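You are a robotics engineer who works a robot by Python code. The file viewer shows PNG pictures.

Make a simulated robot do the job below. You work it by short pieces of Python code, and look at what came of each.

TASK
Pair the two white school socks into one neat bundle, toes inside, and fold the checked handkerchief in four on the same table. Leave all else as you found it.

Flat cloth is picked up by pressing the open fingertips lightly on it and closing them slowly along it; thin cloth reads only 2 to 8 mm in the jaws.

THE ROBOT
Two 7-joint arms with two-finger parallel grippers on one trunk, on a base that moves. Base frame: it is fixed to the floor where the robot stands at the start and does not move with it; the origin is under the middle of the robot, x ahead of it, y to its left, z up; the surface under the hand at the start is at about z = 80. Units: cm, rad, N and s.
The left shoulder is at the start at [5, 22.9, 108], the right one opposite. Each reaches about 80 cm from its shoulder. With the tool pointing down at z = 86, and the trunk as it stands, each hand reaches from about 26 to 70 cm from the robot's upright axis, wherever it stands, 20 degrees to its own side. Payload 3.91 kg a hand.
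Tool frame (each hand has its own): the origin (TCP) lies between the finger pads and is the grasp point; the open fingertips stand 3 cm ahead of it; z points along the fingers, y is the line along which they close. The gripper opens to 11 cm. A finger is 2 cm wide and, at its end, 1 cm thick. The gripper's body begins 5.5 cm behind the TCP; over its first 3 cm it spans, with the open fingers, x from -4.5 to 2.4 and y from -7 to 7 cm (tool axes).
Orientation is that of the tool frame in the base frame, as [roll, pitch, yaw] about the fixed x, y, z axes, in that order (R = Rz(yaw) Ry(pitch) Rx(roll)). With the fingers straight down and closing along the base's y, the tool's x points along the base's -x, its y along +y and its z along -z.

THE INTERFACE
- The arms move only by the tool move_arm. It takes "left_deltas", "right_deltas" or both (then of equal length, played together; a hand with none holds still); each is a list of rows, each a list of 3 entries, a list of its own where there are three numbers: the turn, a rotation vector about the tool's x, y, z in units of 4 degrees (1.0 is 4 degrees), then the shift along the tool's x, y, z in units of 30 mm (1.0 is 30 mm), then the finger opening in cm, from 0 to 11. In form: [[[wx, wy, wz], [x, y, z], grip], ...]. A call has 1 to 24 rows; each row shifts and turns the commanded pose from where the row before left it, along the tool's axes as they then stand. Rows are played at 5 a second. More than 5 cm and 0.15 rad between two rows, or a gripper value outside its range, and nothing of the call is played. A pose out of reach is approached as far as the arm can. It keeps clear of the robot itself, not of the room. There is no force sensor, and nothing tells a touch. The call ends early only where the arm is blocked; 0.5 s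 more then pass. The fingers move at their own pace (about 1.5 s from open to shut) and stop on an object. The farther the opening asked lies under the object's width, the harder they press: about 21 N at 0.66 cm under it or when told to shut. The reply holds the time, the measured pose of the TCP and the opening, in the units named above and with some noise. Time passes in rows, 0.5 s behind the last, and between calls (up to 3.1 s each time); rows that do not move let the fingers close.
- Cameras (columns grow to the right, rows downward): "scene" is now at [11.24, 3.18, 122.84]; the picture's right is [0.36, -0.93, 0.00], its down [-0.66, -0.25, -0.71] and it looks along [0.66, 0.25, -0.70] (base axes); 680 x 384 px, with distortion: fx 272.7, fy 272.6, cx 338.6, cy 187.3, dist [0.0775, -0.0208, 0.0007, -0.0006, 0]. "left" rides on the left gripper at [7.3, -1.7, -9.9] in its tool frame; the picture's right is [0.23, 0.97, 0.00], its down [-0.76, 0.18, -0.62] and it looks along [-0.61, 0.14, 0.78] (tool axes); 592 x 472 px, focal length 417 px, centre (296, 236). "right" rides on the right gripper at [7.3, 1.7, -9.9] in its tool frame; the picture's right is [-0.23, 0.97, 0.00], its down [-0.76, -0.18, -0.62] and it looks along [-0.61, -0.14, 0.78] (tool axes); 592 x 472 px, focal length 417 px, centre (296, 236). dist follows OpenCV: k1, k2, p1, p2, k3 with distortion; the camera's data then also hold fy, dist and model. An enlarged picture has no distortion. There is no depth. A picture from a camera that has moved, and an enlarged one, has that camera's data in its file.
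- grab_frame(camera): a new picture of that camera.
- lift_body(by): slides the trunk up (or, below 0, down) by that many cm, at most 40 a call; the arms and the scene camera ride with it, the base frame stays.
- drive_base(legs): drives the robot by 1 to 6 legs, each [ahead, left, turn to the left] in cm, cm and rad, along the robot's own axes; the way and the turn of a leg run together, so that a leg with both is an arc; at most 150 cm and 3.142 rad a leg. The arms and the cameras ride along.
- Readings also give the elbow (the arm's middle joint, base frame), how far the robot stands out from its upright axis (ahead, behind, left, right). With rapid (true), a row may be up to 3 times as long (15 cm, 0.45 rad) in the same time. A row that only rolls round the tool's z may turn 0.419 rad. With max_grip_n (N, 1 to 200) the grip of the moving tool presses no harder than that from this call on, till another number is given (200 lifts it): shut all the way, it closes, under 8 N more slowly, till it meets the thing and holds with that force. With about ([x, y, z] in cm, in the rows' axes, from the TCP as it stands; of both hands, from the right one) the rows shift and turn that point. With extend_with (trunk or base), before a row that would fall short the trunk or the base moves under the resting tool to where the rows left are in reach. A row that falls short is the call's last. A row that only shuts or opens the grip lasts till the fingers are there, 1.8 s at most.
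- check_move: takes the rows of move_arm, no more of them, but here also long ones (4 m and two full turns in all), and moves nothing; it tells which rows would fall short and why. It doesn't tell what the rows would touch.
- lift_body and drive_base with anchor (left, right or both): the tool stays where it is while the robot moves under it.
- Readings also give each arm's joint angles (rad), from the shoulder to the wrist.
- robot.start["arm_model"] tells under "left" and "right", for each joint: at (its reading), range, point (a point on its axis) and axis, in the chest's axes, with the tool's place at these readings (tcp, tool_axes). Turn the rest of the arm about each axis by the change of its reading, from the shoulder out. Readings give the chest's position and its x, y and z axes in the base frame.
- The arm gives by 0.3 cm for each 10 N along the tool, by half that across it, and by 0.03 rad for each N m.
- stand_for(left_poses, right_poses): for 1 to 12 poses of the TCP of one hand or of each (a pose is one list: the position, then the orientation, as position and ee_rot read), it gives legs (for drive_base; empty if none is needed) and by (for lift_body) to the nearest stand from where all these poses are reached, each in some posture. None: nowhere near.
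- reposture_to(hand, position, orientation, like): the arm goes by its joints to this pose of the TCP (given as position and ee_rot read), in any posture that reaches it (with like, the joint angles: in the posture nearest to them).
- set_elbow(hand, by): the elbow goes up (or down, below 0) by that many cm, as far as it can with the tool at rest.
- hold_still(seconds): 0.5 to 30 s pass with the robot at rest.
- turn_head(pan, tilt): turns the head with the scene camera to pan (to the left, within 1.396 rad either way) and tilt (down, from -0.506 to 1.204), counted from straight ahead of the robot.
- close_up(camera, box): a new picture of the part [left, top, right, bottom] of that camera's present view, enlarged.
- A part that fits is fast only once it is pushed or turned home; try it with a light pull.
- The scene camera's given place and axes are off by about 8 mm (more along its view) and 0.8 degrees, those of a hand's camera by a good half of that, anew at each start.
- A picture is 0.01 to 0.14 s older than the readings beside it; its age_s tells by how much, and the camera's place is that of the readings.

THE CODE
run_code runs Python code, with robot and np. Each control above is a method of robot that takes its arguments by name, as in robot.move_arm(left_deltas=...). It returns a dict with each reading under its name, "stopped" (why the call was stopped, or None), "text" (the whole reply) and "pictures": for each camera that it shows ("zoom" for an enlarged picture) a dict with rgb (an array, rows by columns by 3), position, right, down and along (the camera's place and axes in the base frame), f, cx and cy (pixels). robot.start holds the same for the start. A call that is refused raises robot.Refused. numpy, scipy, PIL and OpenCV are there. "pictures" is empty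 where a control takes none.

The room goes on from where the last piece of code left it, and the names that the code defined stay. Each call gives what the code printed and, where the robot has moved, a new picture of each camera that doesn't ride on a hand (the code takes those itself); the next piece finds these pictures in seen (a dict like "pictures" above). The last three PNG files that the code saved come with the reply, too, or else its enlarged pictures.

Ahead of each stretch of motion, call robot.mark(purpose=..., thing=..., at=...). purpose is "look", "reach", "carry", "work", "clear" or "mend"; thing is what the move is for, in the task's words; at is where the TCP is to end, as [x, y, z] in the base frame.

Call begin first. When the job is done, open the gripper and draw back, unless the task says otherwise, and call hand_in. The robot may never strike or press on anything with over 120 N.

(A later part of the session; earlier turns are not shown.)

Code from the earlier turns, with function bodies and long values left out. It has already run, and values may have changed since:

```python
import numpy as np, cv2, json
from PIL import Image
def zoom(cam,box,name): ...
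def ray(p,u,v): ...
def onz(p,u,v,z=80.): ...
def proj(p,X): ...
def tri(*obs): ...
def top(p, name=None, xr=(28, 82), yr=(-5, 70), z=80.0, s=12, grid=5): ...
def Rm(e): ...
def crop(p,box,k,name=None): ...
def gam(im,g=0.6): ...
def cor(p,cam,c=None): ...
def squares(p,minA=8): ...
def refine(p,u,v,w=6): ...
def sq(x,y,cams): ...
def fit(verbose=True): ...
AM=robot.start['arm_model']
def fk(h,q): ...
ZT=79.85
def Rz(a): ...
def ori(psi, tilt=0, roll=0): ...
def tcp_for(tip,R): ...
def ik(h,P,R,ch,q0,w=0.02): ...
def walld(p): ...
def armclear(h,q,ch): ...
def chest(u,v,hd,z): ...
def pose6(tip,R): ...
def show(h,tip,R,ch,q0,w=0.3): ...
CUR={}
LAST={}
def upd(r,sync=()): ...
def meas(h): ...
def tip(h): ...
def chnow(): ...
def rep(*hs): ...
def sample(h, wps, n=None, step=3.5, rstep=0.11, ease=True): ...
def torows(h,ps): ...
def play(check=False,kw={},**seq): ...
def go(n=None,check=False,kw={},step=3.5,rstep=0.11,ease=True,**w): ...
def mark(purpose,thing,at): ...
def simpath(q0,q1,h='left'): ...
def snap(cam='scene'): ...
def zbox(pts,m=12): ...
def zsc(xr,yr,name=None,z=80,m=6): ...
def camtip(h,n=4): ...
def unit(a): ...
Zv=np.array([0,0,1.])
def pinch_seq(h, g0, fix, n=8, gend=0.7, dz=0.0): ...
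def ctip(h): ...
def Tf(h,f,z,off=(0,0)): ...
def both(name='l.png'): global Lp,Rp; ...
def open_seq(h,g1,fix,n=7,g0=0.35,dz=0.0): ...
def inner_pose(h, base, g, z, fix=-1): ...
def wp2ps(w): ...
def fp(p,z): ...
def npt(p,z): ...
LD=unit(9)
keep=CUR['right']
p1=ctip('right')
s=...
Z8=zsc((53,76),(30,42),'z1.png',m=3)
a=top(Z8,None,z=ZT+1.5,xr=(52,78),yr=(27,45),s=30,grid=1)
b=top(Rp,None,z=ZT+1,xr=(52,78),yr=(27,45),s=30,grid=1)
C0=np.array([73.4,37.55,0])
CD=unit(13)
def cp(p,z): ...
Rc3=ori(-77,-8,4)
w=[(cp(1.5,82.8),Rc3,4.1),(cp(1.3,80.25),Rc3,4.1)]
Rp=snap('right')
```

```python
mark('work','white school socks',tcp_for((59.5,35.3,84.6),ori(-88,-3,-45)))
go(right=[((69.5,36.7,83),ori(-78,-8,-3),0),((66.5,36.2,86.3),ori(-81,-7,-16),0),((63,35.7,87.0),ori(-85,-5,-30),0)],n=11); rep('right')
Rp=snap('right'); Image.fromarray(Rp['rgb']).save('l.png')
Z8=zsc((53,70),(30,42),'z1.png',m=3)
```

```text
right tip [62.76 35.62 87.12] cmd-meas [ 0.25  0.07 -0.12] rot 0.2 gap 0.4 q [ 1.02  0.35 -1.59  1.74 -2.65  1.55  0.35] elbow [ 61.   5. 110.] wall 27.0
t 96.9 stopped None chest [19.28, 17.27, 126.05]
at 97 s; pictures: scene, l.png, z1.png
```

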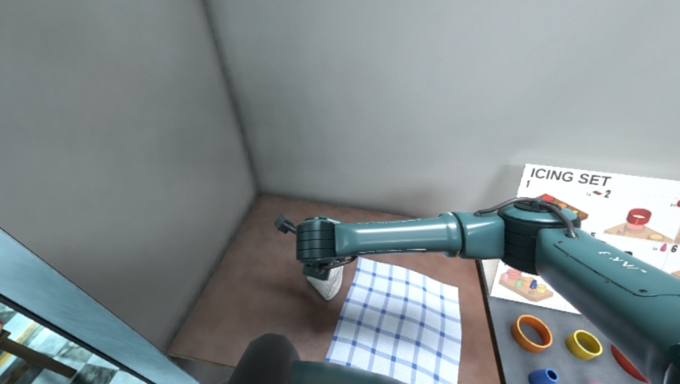

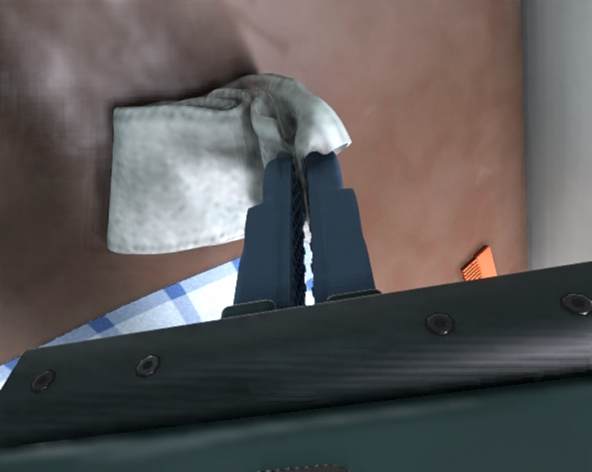

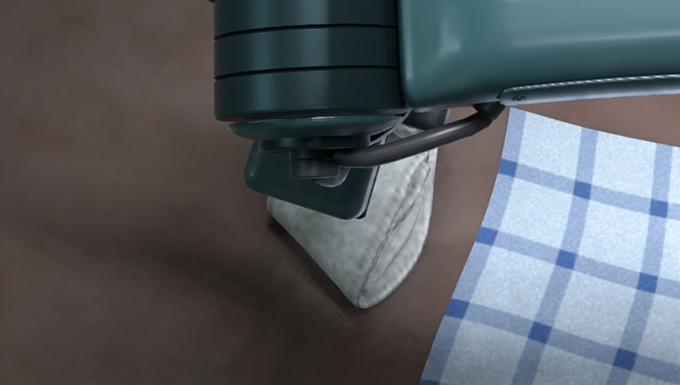

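```python
w=[((60.6,35.4,85.7),ori(-88,-5,-40),0),((59.2,35.2,84.3),ori(-90,-5,-46),0)]
r=go(right=w,n=7,check=True)
if 'every row is in reach' in r['text']:
    go(right=w,n=7); rep('right')
Rp=snap('right'); Image.fromarray(Rp['rgb']).save('l.png')
Z8=zsc((53,70),(30,42),'z1.png',m=3)
```

```text
every row is in reach
right tip [59.1  35.11 84.38] cmd-meas [ 0.09  0.09 -0.08] rot 0.3 gap 0.4 q [ 1.08  0.14 -1.94  1.67 -2.79  1.72  0.78] elbow [ 59.  11. 111.] wall 24.7
t 98.7 stopped None chest [19.3, 17.28, 125.92]
at 99 s; pictures: scene, l.png, z1.png
```

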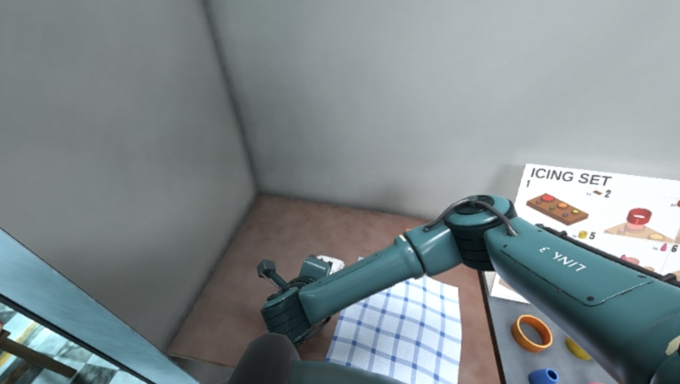

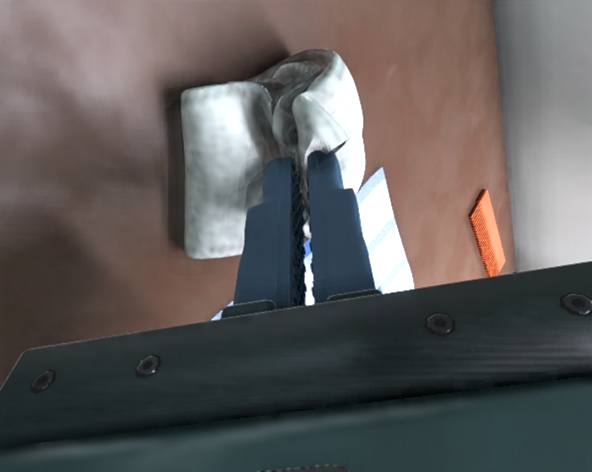

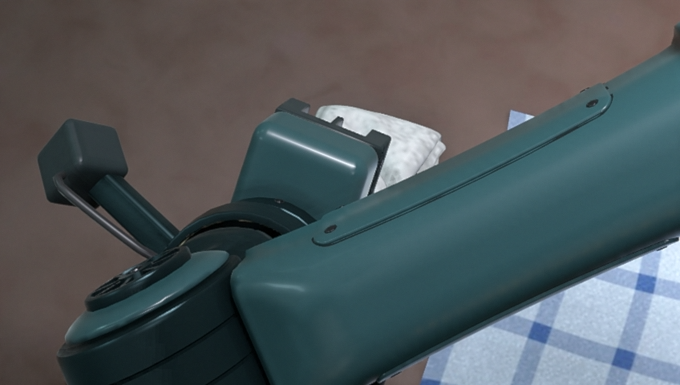

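```python
print(tri((Z8,321,110),(Rp,328,52)))
print(onz(Z8,440,135,83).round(1),onz(Z8,321,108,83).round(1),onz(Rp,183,93,81.5).round(1),onz(Rp,187,256,81).round(1))
z=robot.close_up(camera='right',box=[150,30,400,230])['pictures']['zoom']; Image.fromarray(z['rgb']).save('l.png')
```

```text
(array([63.17750494, 38.56021241, 82.83723475]), [0.19939368300736376, 0.19939368300737778])
[63.7 32.1 83. ] [63.  38.4 83. ] [57.3 39.5 81.5] [54.7 33.7 81. ]
at 101 s; pictures: l.png
```

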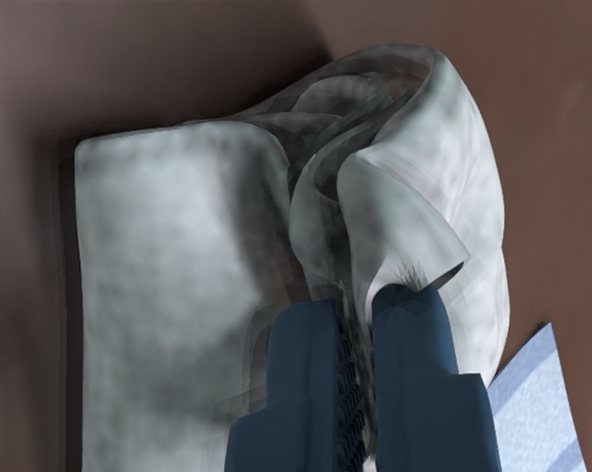

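```python
Rr=CUR['right'][1]; BD=unit(180)
mark('clear','white school socks',tcp_for((55,22,90),ori(-70,-10,-5)))
s=open_seq('right',1.6,-1,n=3,g0=0.4)
keep=CUR['right']; CUR['right']=list(s[-1]); p1=ctip('right')
s+=sample('right',[(p1+1.3*BD+0.3*Zv,ori(-90,-5,-45),1.6),(p1+3.2*BD+1.2*Zv,ori(-90,-6,-41),1.6),(np.array([54,32,88.5]),ori(-84,-9,-26),2.4),(np.array([55,24,90.]),ori(-72,-12,-6),3.5)],step=2.2)
CUR['right']=keep
r=play(right=s,check=True)
if 'every row is in reach' in r['text']:
    play(right=s); rep('right')
Rp=snap('right'); Image.fromarray(Rp['rgb']).save('l.png')
Z8=zsc((53,68),(30,42),'z1.png',m=3)
top(Z8,'t0.png',z=ZT+2.5,xr=(50,68),yr=(27,45),s=36,grid=1);
```

```text
every row is in reach
right tip [54.82 23.9  90.06] cmd-meas [ 0.19  0.11 -0.05] rot 0.4 gap 3.52 q [ 1.51  0.77 -2.08  2.23 -2.13  0.99  0.27] elbow [ 65.  -6. 124.] wall 41.5
t 104.3 stopped None chest [19.3, 17.23, 126.07]
at 104 s; pictures: scene, l.png, z1.png, t0.png
```

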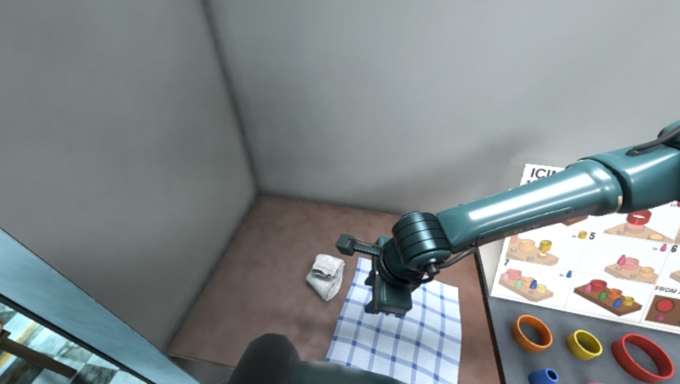

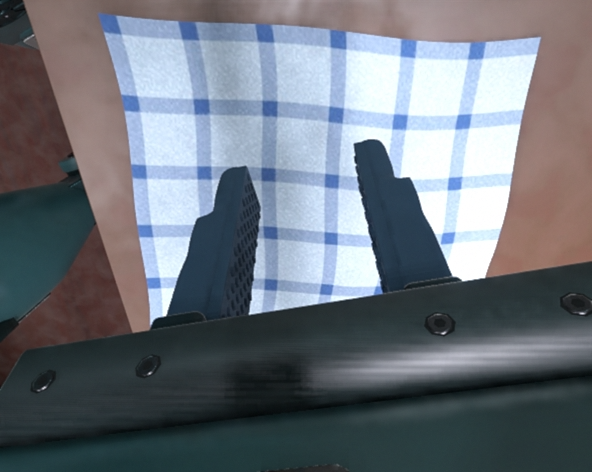

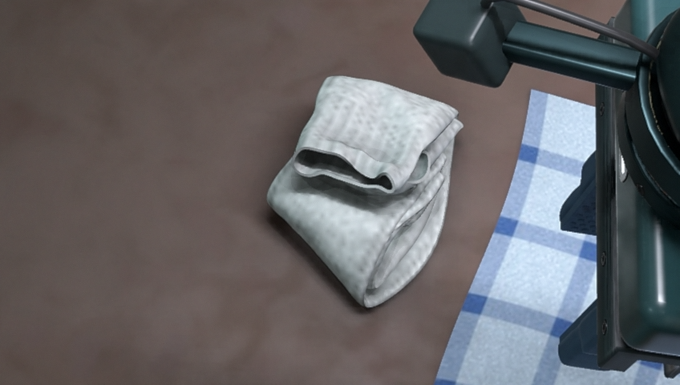

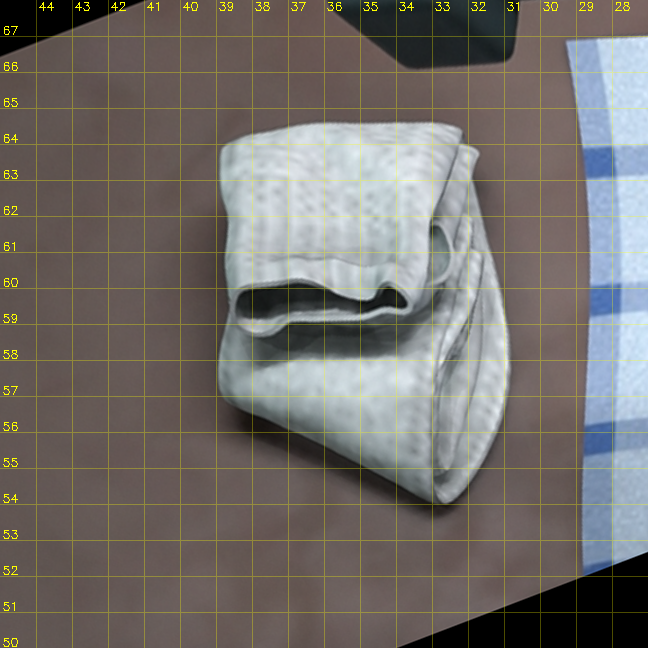

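```python
KP={'left':[((66.7,28,80.1),ori(-90)),((57,28,89),ori(-90,0,-20)),((47.6,27.6,81.2),ori(-90,0,-38)),((46.3,27.6,80.1),ori(0,14)),((46.5,18,88),ori(0,14,-18)),((46.8,8.4,81.3),ori(0,14,-33))],
'right':[((67.4,7.1,80.1),ori(-90)),((57,7,89),ori(-90,0,-20)),((48.4,6.7,81.2),ori(-90,0,-38)),((54.8,27.6,80.1),ori(-180,10)),((55,18,88),ori(-180,10,18)),((55,8.4,81.3),ori(-180,10,33))]}
def evalstand(x,y,hd,z,verbose=False):
    ch=(np.array([x,y,z],float),Rz(hd)); worst=0; out=[]
    for h in KP:
        q=np.array([.9,.0,-.8,.8,.5,-1.6,-1.0]) if h=='left' else np.array([1.1,.3,-1.4,1.0,-1.8,1.2,-.3]); rg=np.array(AM[h]['range'])
        for tp,R in KP[h]:
            q,e=ik(h,tcp_for(tp,R),R,ch,q,0.5); q,e=ik(h,tcp_for(tp,R),R,ch,q,0.02)
            c,el=armclear(h,q,ch); m=np.minimum(q-rg[:,0],rg[:,1]-q).min(); W=fk(h,q)[2]
            out.append((e,c,m,np.hypot(*W[5][:2])))
            if verbose: print(h,tp,'e %.2f wall %.1f margin %.2f wristR %.0f'%out[-1],q.round(2),el.round())
    o=np.array(out); return o[:,0].max(),o[:,1].min(),o[:,2].min(),o[:,3].min()
for s_ in [(10,12,0,126),(12,10,0,126),(12,8,0,122),(11,10,-8,126),(10,12,-10,124),(12,6,5,122),(9,10,-5,120)]:
    print(s_,np.round(evalstand(*s_),2))
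```

```text
(10, 12, 0, 126) [ 3.08 10.91  0.05 25.41]
(12, 10, 0, 126) [ 3.54 10.86  0.05 23.09]
(12, 8, 0, 122) [ 4.08 11.22  0.05 22.89]
(11, 10, -8, 126) [ 7.5   9.23  0.05 24.08]
(10, 12, -10, 124) [ 7.06  8.11  0.05 25.41]
(12, 6, 5, 122) [ 3.26 13.59  0.05 22.87]
(9, 10, -5, 120) [ 5.87 10.28  0.05 26.06]
at 104 s; pictures: none, as the robot has not moved
```

```python
evalstand(12,10,0,126,True); print(); evalstand(12,12,3,122,True)
```

```text
left (66.7, 28, 80.1) e 0.00 wall 18.9 margin 0.47 wristR 58 [ 0.75  0.24 -0.7   1.01  0.61 -1.54 -1.15] [ 39.  39. 105.]
left (57, 28, 89) e 0.00 wall 10.9 margin 0.35 wristR 42 [ 0.36  0.53 -0.62  1.99  0.43 -1.66 -0.84] [ 28.  47. 101.]
left (47.6, 27.6, 81.2) e 0.00 wall 17.7 margin 0.37 wristR 28 [-0.12  0.67 -0.77  2.14 -0.2  -1.18 -0.53] [ 15.  51. 101.]
left (46.3, 27.6, 80.1) e 0.00 wall 26.6 margin 0.40 wristR 34 [-0.21  0.09 -0.24  2.06 -0.03 -1.61  0.25] [13. 35. 95.]
left (46.5, 18, 88) e 0.00 wall 29.1 margin 0.05 wristR 29 [-0.04 -0.24 -0.6   1.97 -0.67 -1.96  0.35] [17. 25. 96.]
left (46.8, 8.4, 81.3) e 0.38 wall 29.1 margin 0.05 wristR 33 [ 0.21 -0.35 -0.88  1.25 -0.61 -1.96  0.86] [24. 21. 98.]
right (67.4, 7.1, 80.1) e 0.00 wall 55.1 margin 0.37 wristR 55 [ 1.12 -0.04 -1.55  0.63 -1.88  1.23 -0.86] [ 45. -10. 113.]
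right (57, 7, 89) e 0.00 wall 52.3 margin 0.47 wristR 38 [ 1.09  0.37 -1.55  1.78 -2.39  1.47 -0.12] [ 43. -22. 112.]
right (48.4, 6.7, 81.2) e 0.00 wall 50.6 margin 0.05 wristR 23 [ 1.23  0.16 -2.27  1.92 -2.81  1.44  0.69] [ 46. -16. 114.]
right (54.8, 27.6, 80.1) e 3.54 wall 36.5 margin 0.05 wristR 47 [ 1.04 -0.35 -1.57  0.67 -1.88  1.33  1.05] [ 41.  -0. 112.]
right (55, 18, 88) e 0.00 wall 49.6 margin 0.53 wristR 47 [ 1.06  0.13 -1.4   1.29 -1.79  1.31  1.11] [ 44. -15. 111.]
right (55, 8.4, 81.3) e 0.00 wall 64.1 margin 0.86 wristR 48 [ 0.82  0.46 -1.28  1.36 -1.65  1.06  0.72] [ 38. -25. 107.]

left (66.7, 28, 80.1) e 0.00 wall 18.0 margin 0.38 wristR 57 [ 0.82  0.16 -0.73  1.03  0.6  -1.63 -1.12] [ 39.  40. 102.]
left (57, 28, 89) e 0.00 wall 10.2 margin 0.21 wristR 41 [ 0.49  0.42 -0.68  1.99  0.44 -1.8  -0.83] [30. 47. 97.]
left (47.6, 27.6, 81.2) e 0.00 wall 16.0 margin 0.29 wristR 27 [ 0.03  0.63 -0.89  2.22 -0.14 -1.35 -0.55] [17. 52. 96.]
left (46.3, 27.6, 80.1) e 0.00 wall 26.1 margin 0.25 wristR 33 [-0.12  0.04 -0.34  2.12 -0.07 -1.76  0.27] [14. 36. 91.]
left (46.5, 18, 88) e 1.46 wall 28.0 margin 0.05 wristR 29 [-0.04 -0.35 -0.65  1.96 -0.78 -1.96  0.26] [17. 23. 93.]
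left (46.8, 8.4, 81.3) e 3.65 wall 28.0 margin 0.05 wristR 32 [ 0.24 -0.35 -0.96  1.31 -0.57 -1.96  0.84] [24. 23. 95.]
right (67.4, 7.1, 80.1) e 0.00 wall 55.1 margin 0.60 wristR 56 [ 1.18  0.2  -1.54  0.96 -1.87  1.32 -0.72] [ 47. -13. 110.]
right (57, 7, 89) e 0.00 wall 52.3 margin 0.49 wristR 38 [ 1.17  0.51 -1.53  1.93 -2.3   1.52 -0.09] [ 45. -23. 111.]
right (48.4, 6.7, 81.2) e 0.00 wall 50.6 margin 0.05 wristR 23 [ 1.27  0.32 -2.22  2.11 -2.81  1.52  0.66] [ 47. -17. 112.]
right (54.8, 27.6, 80.1) e 0.00 wall 33.5 margin 0.05 wristR 49 [ 1.05 -0.35 -1.38  0.64 -2.01  1.48  1.02] [ 42.   3. 108.]
right (55, 18, 88) e 0.00 wall 49.6 margin 0.50 wristR 47 [ 0.97  0.24 -1.16  1.47 -1.89  1.51  1.16] [ 44. -15. 105.]
right (55, 8.4, 81.3) e 0.00 wall 64.1 margin 0.78 wristR 49 [ 0.69  0.56 -1.02  1.55 -1.75  1.23  0.79] [ 37. -25. 102.]
at 104 s; pictures: none, as the robot has not moved
```

```python
ZB1=zsc((54,66),(31,40),'z0.png',z=82,m=3)
mark('reach','checked handkerchief',(46.7,-0.2,93))
r=upd(robot.drive_base(legs=[[-8.15,-3.9,-0.516]]),sync=('left','right')); print(r['robot x, y, heading'])
mark('look','checked handkerchief',LAST['right_position'])
r=upd(robot.turn_head(pan=0.2,tilt=0.76)); rep()
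ZB2=zsc((54,66),(31,40),'z1.png',z=82,m=3)
ZH=zsc((42,71),(3,40),None,m=3)
top(ZH,'t0.png',z=ZT+.2,xr=(38,82),yr=(-2,44),s=18);
```

```text
[12.25, 11.65, 0.001]
left tip [29.56 35.49 81.02] cmd-meas [ 0.03  0.03 -0.01] rot 0.2 gap 3.06 q [-0.58  0.68 -0.3   2.39  0.34 -1.59  0.85] elbow [  5.  53. 104.] wall 19.6
right tip [46.59 -0.24 90.1 ] cmd-meas [ 0.03  0.04 -0.01] rot 0.1 gap 3.52 q [ 1.51  0.77 -2.08  2.23 -2.13  0.99  0.27] elbow [ 41. -32. 124.] wall 62.3
t 107.5 stopped None chest [12.42, 11.57, 126.01]
at 107 s; pictures: scene, z0.png, z1.png, t0.png
```

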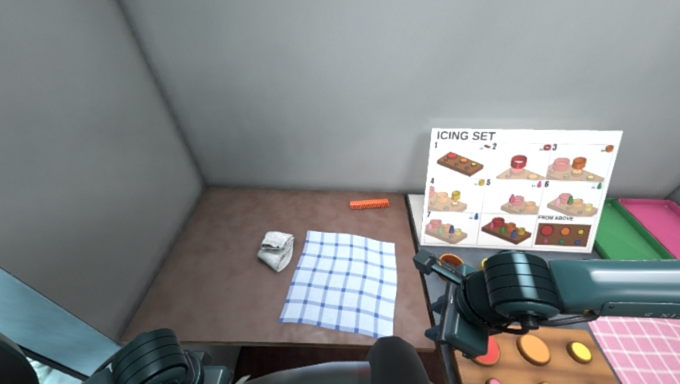

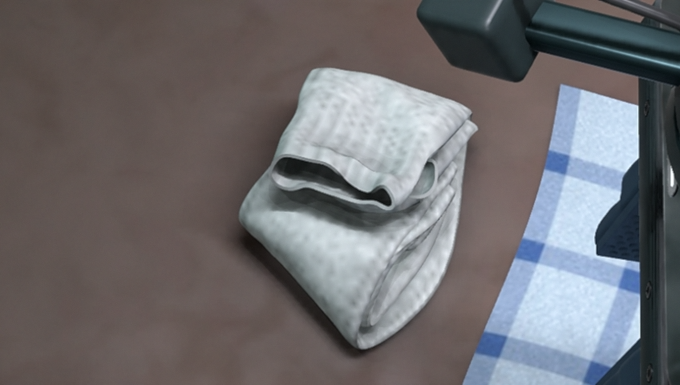

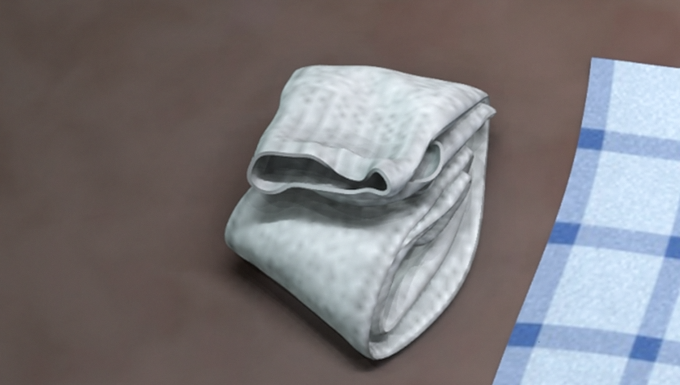

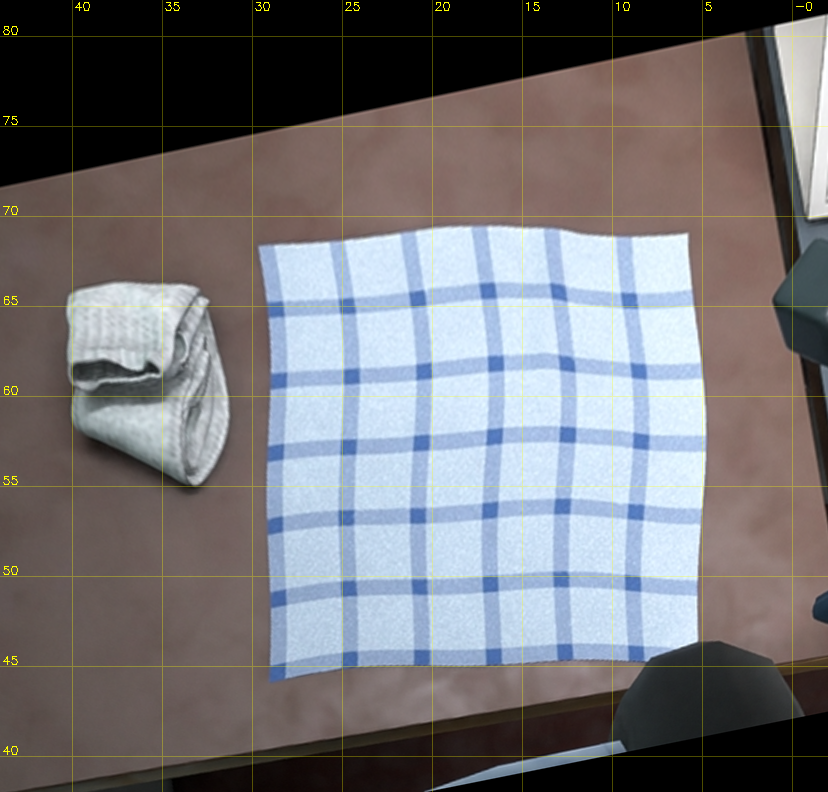

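```python
for n,a,b in [('cuff L',(272,177),(247,178)),('cuff R',(392,205),(389,190)),('backR A',(473,112),(489,96)),('backR B',(478,126),(496,111)),('backL',(311,70),(297,70)),('frontL',(239,216),(225,237)),('frontR',(360,349),(374,359)),('hk',(561,85),(591,58))]:
    X,e=tri((ZB1,*a),(ZB2,*b)); print(n,X.round(1),round(e[0],2))
HC={k:onz(ZH,*proj(ZH,[x,y,ZT+.2]),ZT+.15) for k,(x,y) in dict(fl=(68.35,29.6),fr=(69.0,5.8),nl=(44.15,29.0)).items()}
print(HC)
```

```text
cuff L [56.9 37.2 86.5] 0.03
cuff R [57.8 32.9 85.7] 0.02
backR A [64.6 32.2 81.9] 0.03
backR B [64.3 31.9 81.6] 0.04
backL [63.  38.4 83.8] 0.0
frontL [57.  38.8 82.4] 0.0
frontR [54.5 32.9 81.1] 0.02
hk [67.8 29.4 80.8] 0.02
{'fl': array([68.38703762, 29.61128603, 80.        ]), 'fr': array([69.03677542,  5.79322879, 80.        ]), 'nl': array([44.16677355, 29.01053942, 80.        ])}
at 107 s; pictures: none, as the robot has not moved
```

```python
def simarm(h,ps,q=None,every=2):
    ch=chnow(); q=np.array(LAST[h+'_joint angles']) if q is None else q
    for i,(P,R,g) in enumerate(ps):
        q,e=ik(h,P,R,ch,q,0.3); q,e=ik(h,P,R,ch,q,0.02); c,el=armclear(h,q,ch)
        if i%every==0 or i==len(ps)-1: print(i,(P+3*R[:,2]).round(0),'e %.2f wall %.1f'%(e,c),q.round(2),el.round())
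    return q
pL=np.array([68.4-1.4,28.15,0]); pR=np.array([68.95-1.4,7.2,0]); RH=ori(-90)
wl=[((35,33,87.5),ori(-5,4),3.2),((52,28,89.5),ori(-55,0,-6),3.2),(pL+[-1.5,-.3,85],ori(-86),3.2),(pL+81.3*Zv,RH,3.2)]
wr=[((58,4,88),ori(-97,-5,-3),3.2),(pR+[-1.2,0,84],RH,3.2),(pR+81.3*Zv,RH,3.2)]
q=simarm('left',sample('left',wl))
go(left=wl,right=wr,check=True);
```

```text
0 [31. 35. 82.] e 0.00 wall 19.1 [-0.53  0.68 -0.31  2.43  0.36 -1.64  0.82] [  7.  54. 104.]
2 [33. 34. 86.] e 0.82 wall 16.6 [-0.32  0.75 -0.42  2.46  0.47 -1.74  0.83] [ 12.  55. 103.]
4 [36. 32. 88.] e 0.21 wall 13.9 [-0.11  0.78 -0.54  2.46  0.55 -1.8   0.77] [ 17.  55. 103.]
6 [40. 31. 89.] e 0.00 wall 11.7 [ 0.09  0.71 -0.62  2.38  0.59 -1.88  0.6 ] [ 21.  54. 102.]
8 [44. 30. 89.] e 0.00 wall 9.1 [ 0.26  0.64 -0.7   2.26  0.63 -1.92  0.41] [ 26.  52. 102.]
10 [48. 28. 89.] e 0.00 wall 7.5 [ 0.42  0.59 -0.77  2.12  0.67 -1.92  0.18] [ 30.  51. 102.]
12 [53. 28. 89.] e 0.00 wall 7.7 [ 0.55  0.55 -0.82  1.96  0.7  -1.87 -0.07] [ 33.  50. 104.]
14 [58. 28. 89.] e 0.00 wall 9.5 [ 0.67  0.5  -0.85  1.71  0.77 -1.78 -0.37] [ 36.  48. 105.]
16 [63. 28. 87.] e 0.00 wall 12.0 [ 0.78  0.43 -0.89  1.44  0.81 -1.69 -0.66] [ 39.  46. 106.]
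18 [66. 28. 85.] e 0.00 wall 14.3 [ 0.84  0.36 -0.92  1.21  0.83 -1.6  -0.9 ] [ 40.  44. 107.]
20 [67. 28. 81.] e 0.00 wall 16.0 [ 0.85  0.31 -0.95  1.04  0.82 -1.49 -1.03] [ 41.  42. 107.]
every row is in reach
at 107 s; pictures: scene
```

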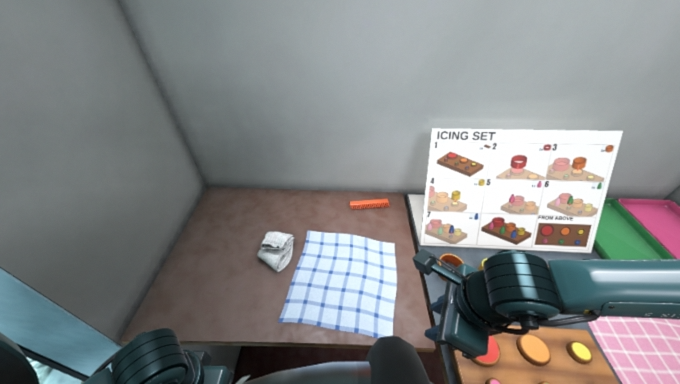

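```python
mark('reach','checked handkerchief',pL+83*Zv)
r=upd(robot.set_elbow(hand='left',by=-6)); rep('left')
wl=[((36,32,85),ori(-5,12),3.2),((50,26,85.5),ori(-45,6,-10),3.2),(pL+[-3,-1.3,84.5],ori(-83,0,-4),3.2),(pL+81.3*Zv,RH,3.2)]
q=simarm('left',sample('left',wl))
go(left=wl,right=wr,check=True);
```

```text
left tip [29.56 35.46 81.04] cmd-meas [ 0.03  0.05 -0.03] rot 0.2 gap 3.06 q [-0.67  0.18 -0.04  2.39  0.12 -1.71  0.34] elbow [  0.  40. 101.] wall 22.0
t 108.7 stopped None chest [12.37, 11.58, 126.07]
0 [30. 35. 82.] e 0.00 wall 22.4 [-0.66  0.19 -0.06  2.41  0.11 -1.71  0.33] [  0.  40. 101.]
2 [33. 34. 84.] e 0.00 wall 23.4 [-0.6   0.21 -0.12  2.45  0.08 -1.72  0.29] [  2.  41. 100.]
4 [36. 32. 85.] e 0.00 wall 23.9 [-0.53  0.27 -0.2   2.46  0.07 -1.69  0.26] [ 4. 42. 99.]
6 [39. 30. 85.] e 0.00 wall 23.7 [-0.34  0.27 -0.31  2.38  0.06 -1.78  0.16] [ 9. 42. 97.]
8 [44. 28. 85.] e 0.00 wall 22.6 [-0.14  0.25 -0.42  2.25  0.07 -1.85  0.04] [15. 42. 96.]
10 [48. 26. 85.] e 0.00 wall 20.5 [ 0.04  0.24 -0.5   2.11  0.11 -1.87 -0.11] [20. 41. 96.]
12 [52. 26. 85.] e 0.00 wall 17.9 [ 0.2   0.25 -0.52  1.96  0.2  -1.86 -0.3 ] [25. 41. 97.]
14 [56. 26. 85.] e 0.00 wall 16.3 [ 0.34  0.26 -0.53  1.79  0.31 -1.83 -0.5 ] [29. 41. 98.]
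16 [60. 26. 85.] e 0.00 wall 16.0 [ 0.47  0.25 -0.55  1.6   0.39 -1.78 -0.71] [ 33.  41. 100.]
18 [63. 27. 85.] e 0.00 wall 16.8 [ 0.59  0.24 -0.58  1.41  0.45 -1.73 -0.9 ] [ 36.  41. 102.]
20 [66. 28. 83.] e 0.00 wall 18.2 [ 0.68  0.2  -0.6   1.17  0.5  -1.65 -1.08] [ 38.  40. 103.]
21 [67. 28. 81.] e 0.00 wall 19.0 [ 0.73  0.18 -0.61  1.04  0.51 -1.6  -1.17] [ 39.  39. 104.]
every row is in reach
at 109 s; pictures: scene
```

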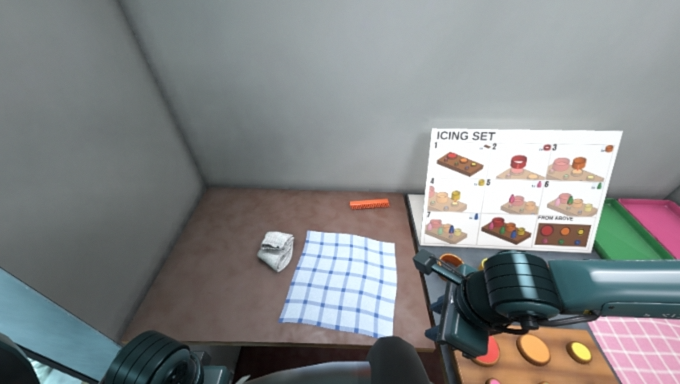

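```python
go(left=wl,right=wr); rep(); both()
a=top(Lp,None,z=ZT+.25,xr=(61,73),yr=(22,34),s=45,grid=1); b=top(Rp,None,z=ZT+.25,xr=(61,73),yr=(1,13),s=45,grid=1)
Image.fromarray(np.hstack([a,b])).save('t0.png')
```

```text
left tip [66.94 27.92 81.32] cmd-meas [ 0.07  0.23 -0.02] rot 0.3 gap 3.15 q [ 0.72  0.19 -0.62  1.05  0.52 -1.6  -1.15] elbow [ 39.  39. 104.] wall 18.8
right tip [67.59  7.23 81.34] cmd-meas [-0.04 -0.03 -0.04] rot 0.1 gap 3.18 q [ 1.28  0.03 -1.93  0.77 -1.52  1.11 -0.79] elbow [ 47. -10. 117.] wall 54.9
t 114.2 stopped None chest [12.37, 11.62, 126.08]
at 114 s; pictures: scene, l.png, t0.png
```

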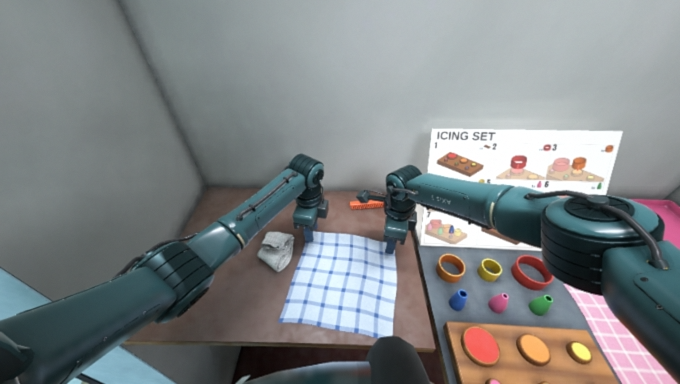

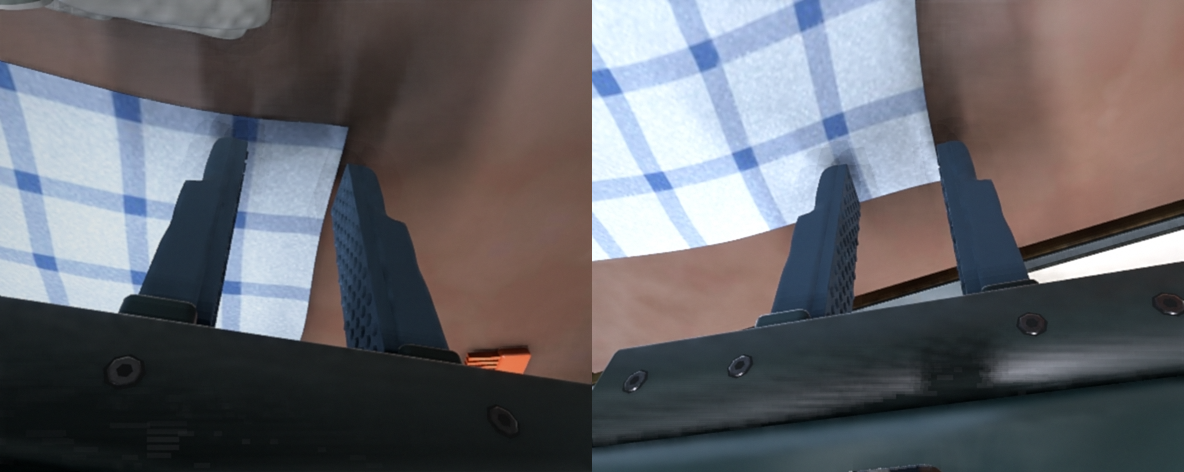

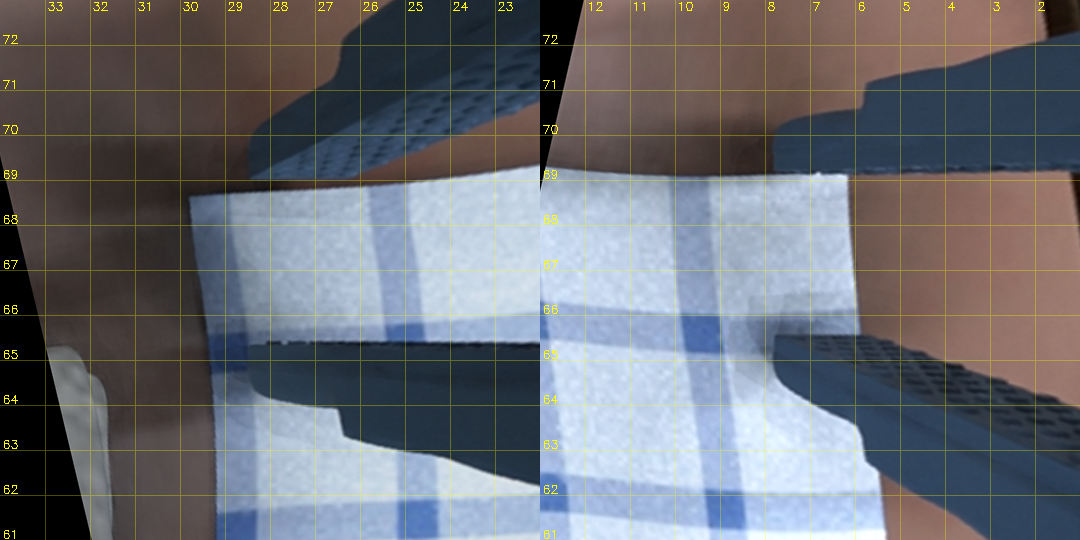

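```python
pL=pL+[.3,.2,0]; pR=pR+[.1,.1,0]
go(left=[(pL+79.97*Zv,RH,3.2)],right=[(pR+79.97*Zv,RH,3.2)],n=4); rep()
play(left=pinch_seq('left',3.2,-1,n=7,gend=0.2)[:-1],right=pinch_seq('right',3.2,-1,n=7,gend=0.2)[:-1]); rep(); both()
ZH=zsc((60,72),(3,32),'z1.png',m=3)
```

```text
left tip [67.23 28.12 80.1 ] cmd-meas [ 0.07  0.23 -0.13] rot 0.2 gap 3.15 q [ 0.74  0.18 -0.63  0.98  0.52 -1.55 -1.18] elbow [ 39.  39. 104.] wall 19.2
right tip [67.73  7.35 80.18] cmd-meas [-0.08 -0.05 -0.21] rot 0.1 gap 3.19 q [ 1.25 -0.   -1.92  0.69 -1.52  1.1  -0.83] elbow [ 47. -10. 116.] wall 54.9
t 115.2 stopped None chest [12.34, 11.61, 126.09]
left tip [65.7  28.22 79.99] cmd-meas [ 0.12  0.13 -0.02] rot 0.4 gap 0.22 q [ 0.68  0.21 -0.63  1.09  0.52 -1.58 -1.14] elbow [ 38.  40. 103.] wall 18.1
right tip [66.33  7.3  80.1 ] cmd-meas [-0.19 -0.01 -0.13] rot 0.3 gap 0.21 q [ 1.26  0.04 -1.94  0.81 -1.54  1.09 -0.75] elbow [ 47. -11. 116.] wall 54.6
t 117.2 stopped None chest [12.32, 11.6, 126.08]
at 117 s; pictures: scene, l.png, z1.png
```

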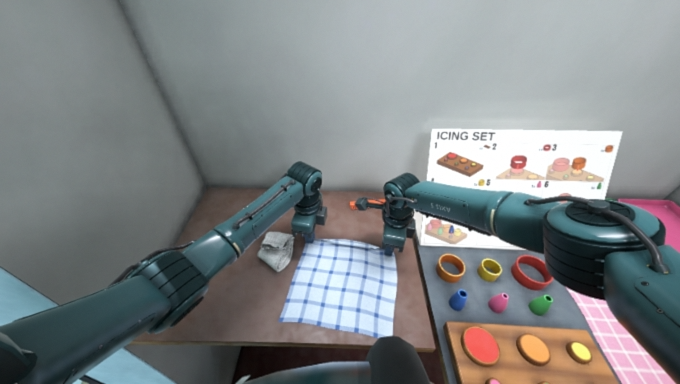

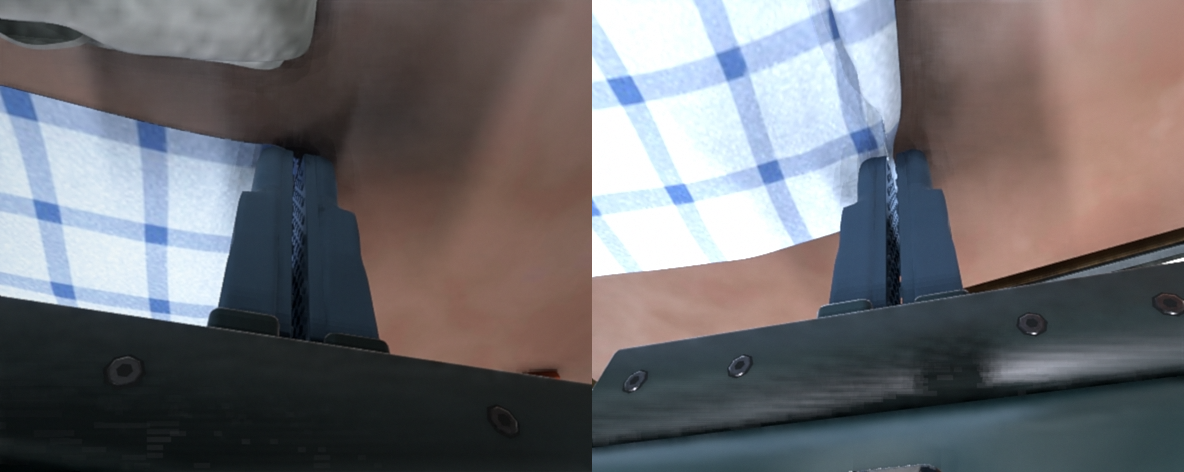

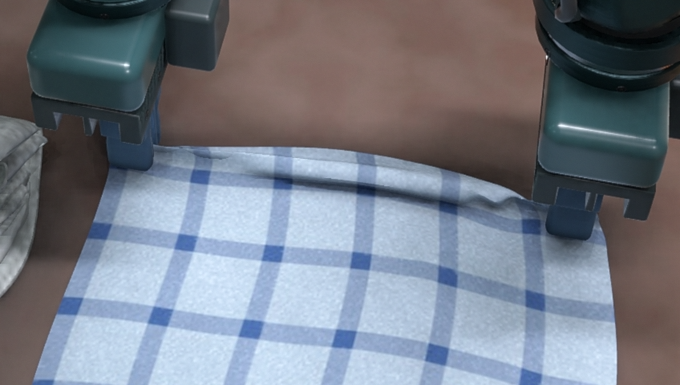

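```python
S={h:ctip(h).copy() for h in CUR}
E={'left':np.array([47.5,27.7,0]),'right':np.array([48.35,6.65,0])}
def arc(h,f,z,roll,psi=-90):
    p=S[h]+(E[h]-S[h])*f; p[2]=80.1+z; return (p,ori(psi,0,roll),0)
W={h:[arc(h,.06,3.2,-3),arc(h,.25,6.8,-11),arc(h,.5,7.9,-20),arc(h,.74,5.8,-29),arc(h,.88,3.6,-34)] for h in CUR}
Wf={h:W[h]+[arc(h,1,1.05,-38)] for h in CUR}
simarm('left',sample('left',Wf['left']),every=3)
r=go(check=True,n=20,**Wf)
if 'every row is in reach' in r['text']:
    mark('work','checked handkerchief',tcp_for(E['right']+81.1*Zv,ori(-90,0,-38)))
    go(n=18,**W); rep(); both()
    ZH=zsc((42,62),(3,32),'z1.png',m=3)
```

```text
0 [65. 28. 82.] e 0.00 wall 17.2 [ 0.66  0.23 -0.62  1.18  0.52 -1.62 -1.12] [ 37.  40. 103.]
3 [60. 28. 87.] e 0.00 wall 12.4 [ 0.46  0.38 -0.59  1.74  0.45 -1.72 -0.95] [ 32.  45. 101.]
6 [52. 28. 86.] e 0.00 wall 14.0 [ 0.08  0.54 -0.67  2.15  0.11 -1.48 -0.75] [21. 49. 99.]
9 [48. 28. 81.] e 0.00 wall 18.3 [-0.16  0.59 -0.75  2.14 -0.24 -1.19 -0.58] [ 15.  51. 100.]
every row is in reach
left tip [49.7  27.61 83.72] cmd-meas [-0.    0.17 -0.02] rot 0.1 gap 0.22 q [-0.04  0.57 -0.71  2.17 -0.06 -1.34 -0.68] elbow [18. 50. 99.] wall 16.2
right tip [50.6   6.83 83.81] cmd-meas [-0.12 -0.1  -0.12] rot 0.3 gap 0.24 q [ 1.37  0.22 -2.26  1.99 -2.67  1.33  0.65] elbow [ 47. -17. 119.] wall 50.6
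t 121.3 stopped None chest [12.37, 11.63, 126.04]
at 121 s; pictures: scene, l.png, z1.png
```

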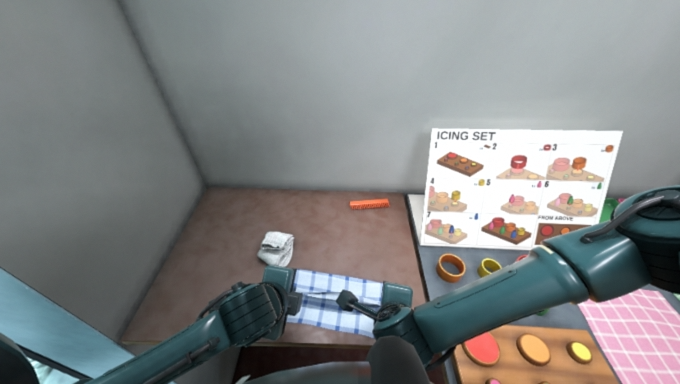

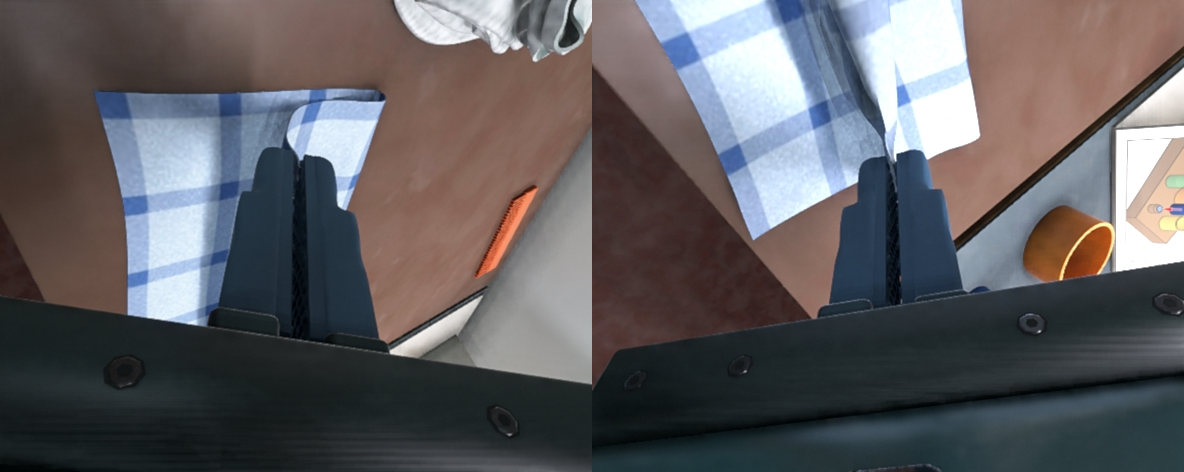

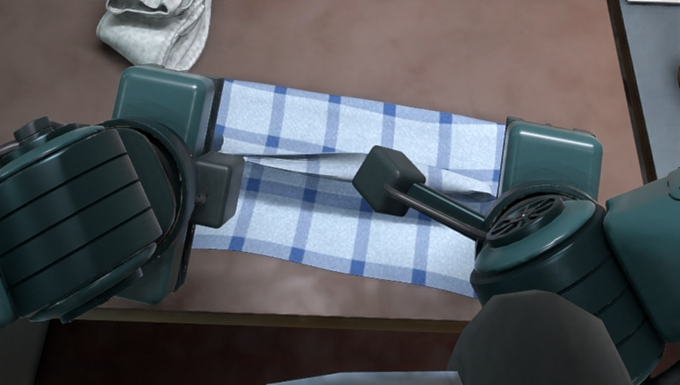

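```python
print('NL',onz(Lp,96,91,80.1).round(2),'foldL',onz(Lp,386,97,80.5).round(2))
print('NR',onz(Rp,160,240,80.1).round(2),'foldR',onz(Rp,388,137,80.5).round(2))
a=top(Lp,None,z=80.1,xr=(42,60),yr=(20,33),s=36,grid=1); b=top(Rp,None,z=80.1,xr=(42,60),yr=(2,15),s=36,grid=1)
Image.fromarray(np.hstack([a,b])).save('t0.png')
```

```text
NL [44.52 29.24 80.1 ] foldL [56.8  29.07 80.5 ]
NR [44.92  5.46 80.1 ] foldR [57.45  4.6  80.5 ]
at 121 s; pictures: t0.png
```

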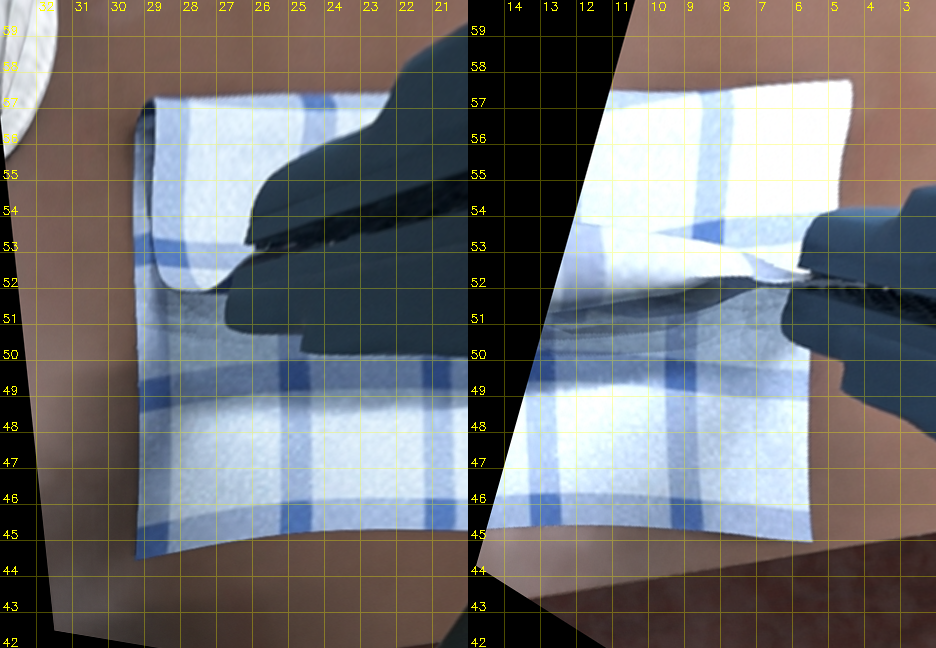

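```python
E={'left':np.array([47.35,27.8,0]),'right':np.array([48.05,6.8,0])}
seq={}
for h in CUR:
    keep=CUR[h]
    s=sample(h,[arc(h,.955,2.1,-37),arc(h,1,1.1,-38)],n=5); CUR[h]=list(s[-1])
    s+=open_seq(h,1.5,-1,n=3,g0=0.22); CUR[h]=list(s[-1]); p1=ctip(h)
    s+=sample(h,[(p1+1.2*BD+0.25*Zv,ori(-90,0,-37),1.5),(p1+2.8*BD+1.0*Zv,ori(-90,0,-32),1.5),(p1+3.6*BD+3.6*Zv,ori(-90,0,-22),2.0)],n=8)
    CUR[h]=keep; seq[h]=s
r=play(check=True,**seq)
if 'every row is in reach' in r['text']:
    play(**{h:s[:5] for h,s in seq.items()})
    mark('clear','checked handkerchief',seq['right'][-1][0])
    play(**{h:s[5:] for h,s in seq.items()}); rep(); both()
    ZH=zsc((42,62),(3,32),'z1.png',m=3)
    a=top(Lp,None,z=80.3,xr=(42,60),yr=(18,33),s=36,grid=1); b=top(Rp,None,z=80.3,xr=(42,60),yr=(2,17),s=36,grid=1)
    Image.fromarray(np.hstack([a,b])).save('t0.png')
```

```text
every row is in reach
left tip [44.22 27.65 85.24] cmd-meas [ 0.03  0.15 -0.04] rot 0.2 gap 2.02 q [-0.06  0.58 -0.69  2.31  0.11 -1.6  -0.71] elbow [17. 51. 99.] wall 16.6
right tip [44.89  6.89 85.34] cmd-meas [ 0.06 -0.09 -0.14] rot 0.2 gap 2.04 q [ 1.4   0.26 -2.19  2.11 -2.45  1.31  0.59] elbow [ 47. -18. 120.] wall 50.5
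t 125.4 stopped None chest [12.37, 11.61, 126.02]
at 125 s; pictures: scene, l.png, z1.png, t0.png
```

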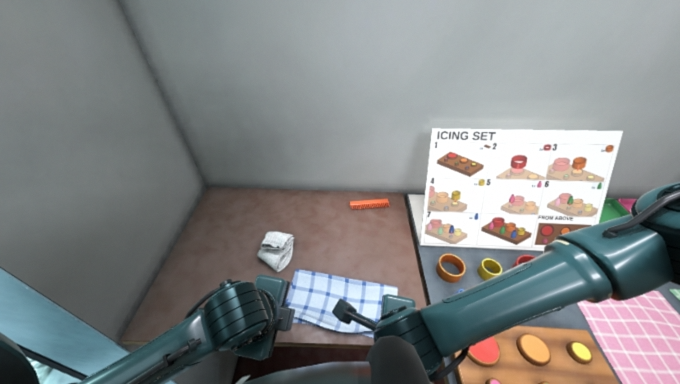

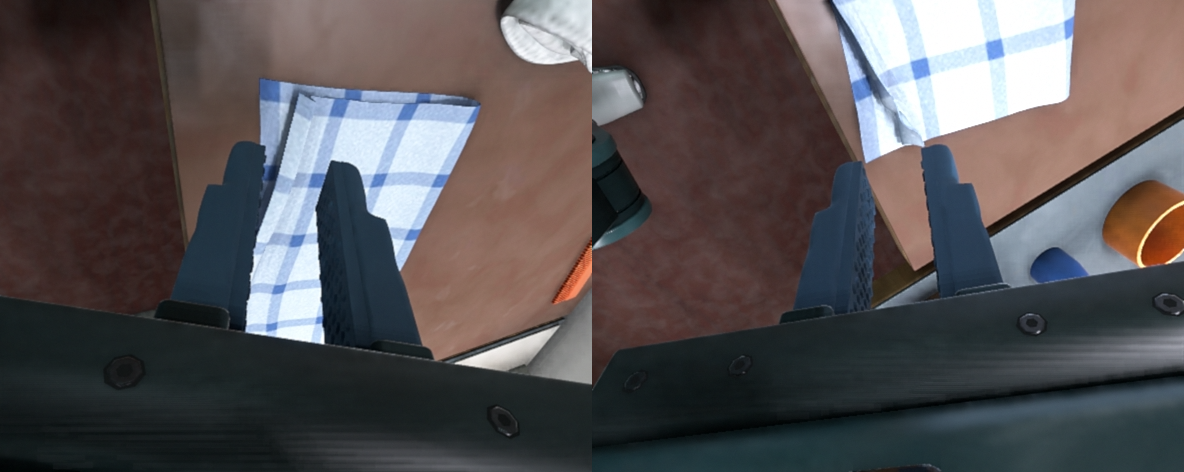

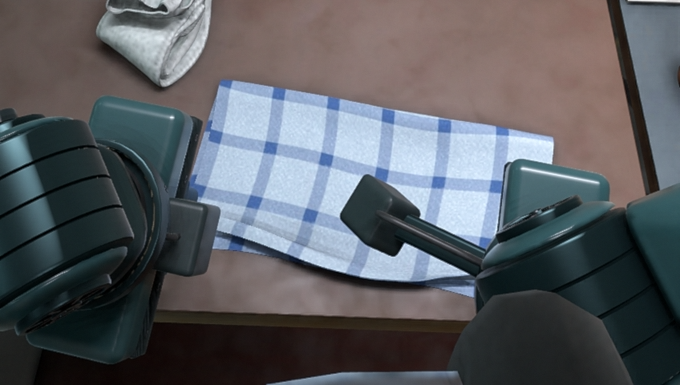

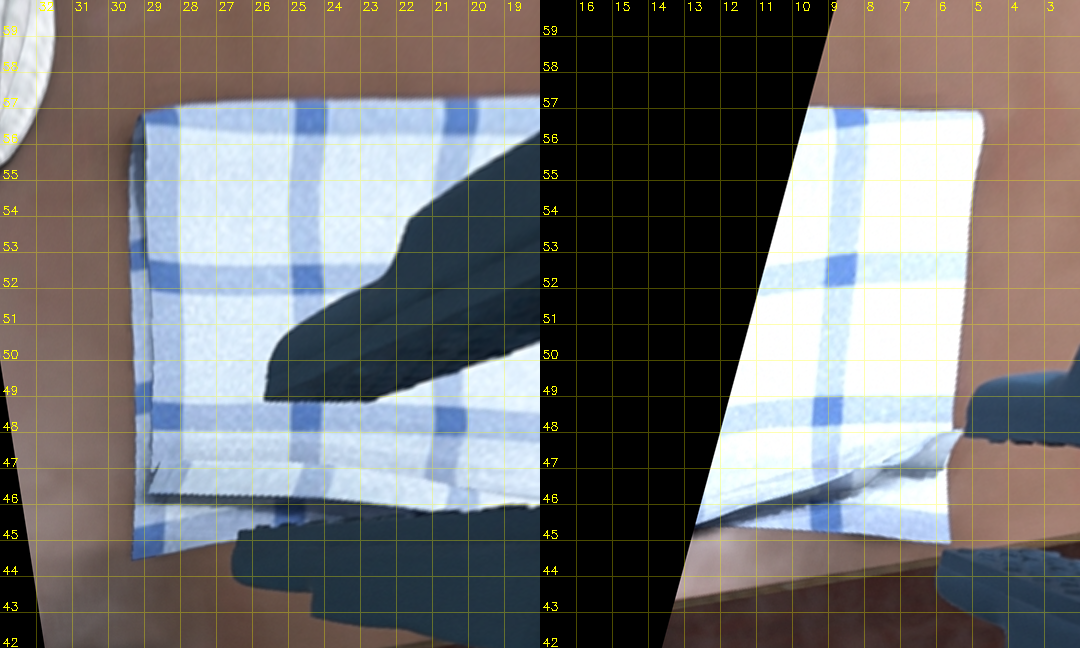

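```python
a=robot.close_up(camera='left',box=[235,60,385,180])['pictures']['zoom']; b=robot.close_up(camera='right',box=[220,40,380,168])['pictures']['zoom']
Image.fromarray(np.hstack([a['rgb'],b['rgb']])).save('l.png')
ZH=zsc((43,50),(18,30),'z1.png',m=2)
ZH2=zsc((43,50),(5,20),'z2.png',m=2)
```

```text
at 125 s; pictures: l.png, z1.png, z2.png
```

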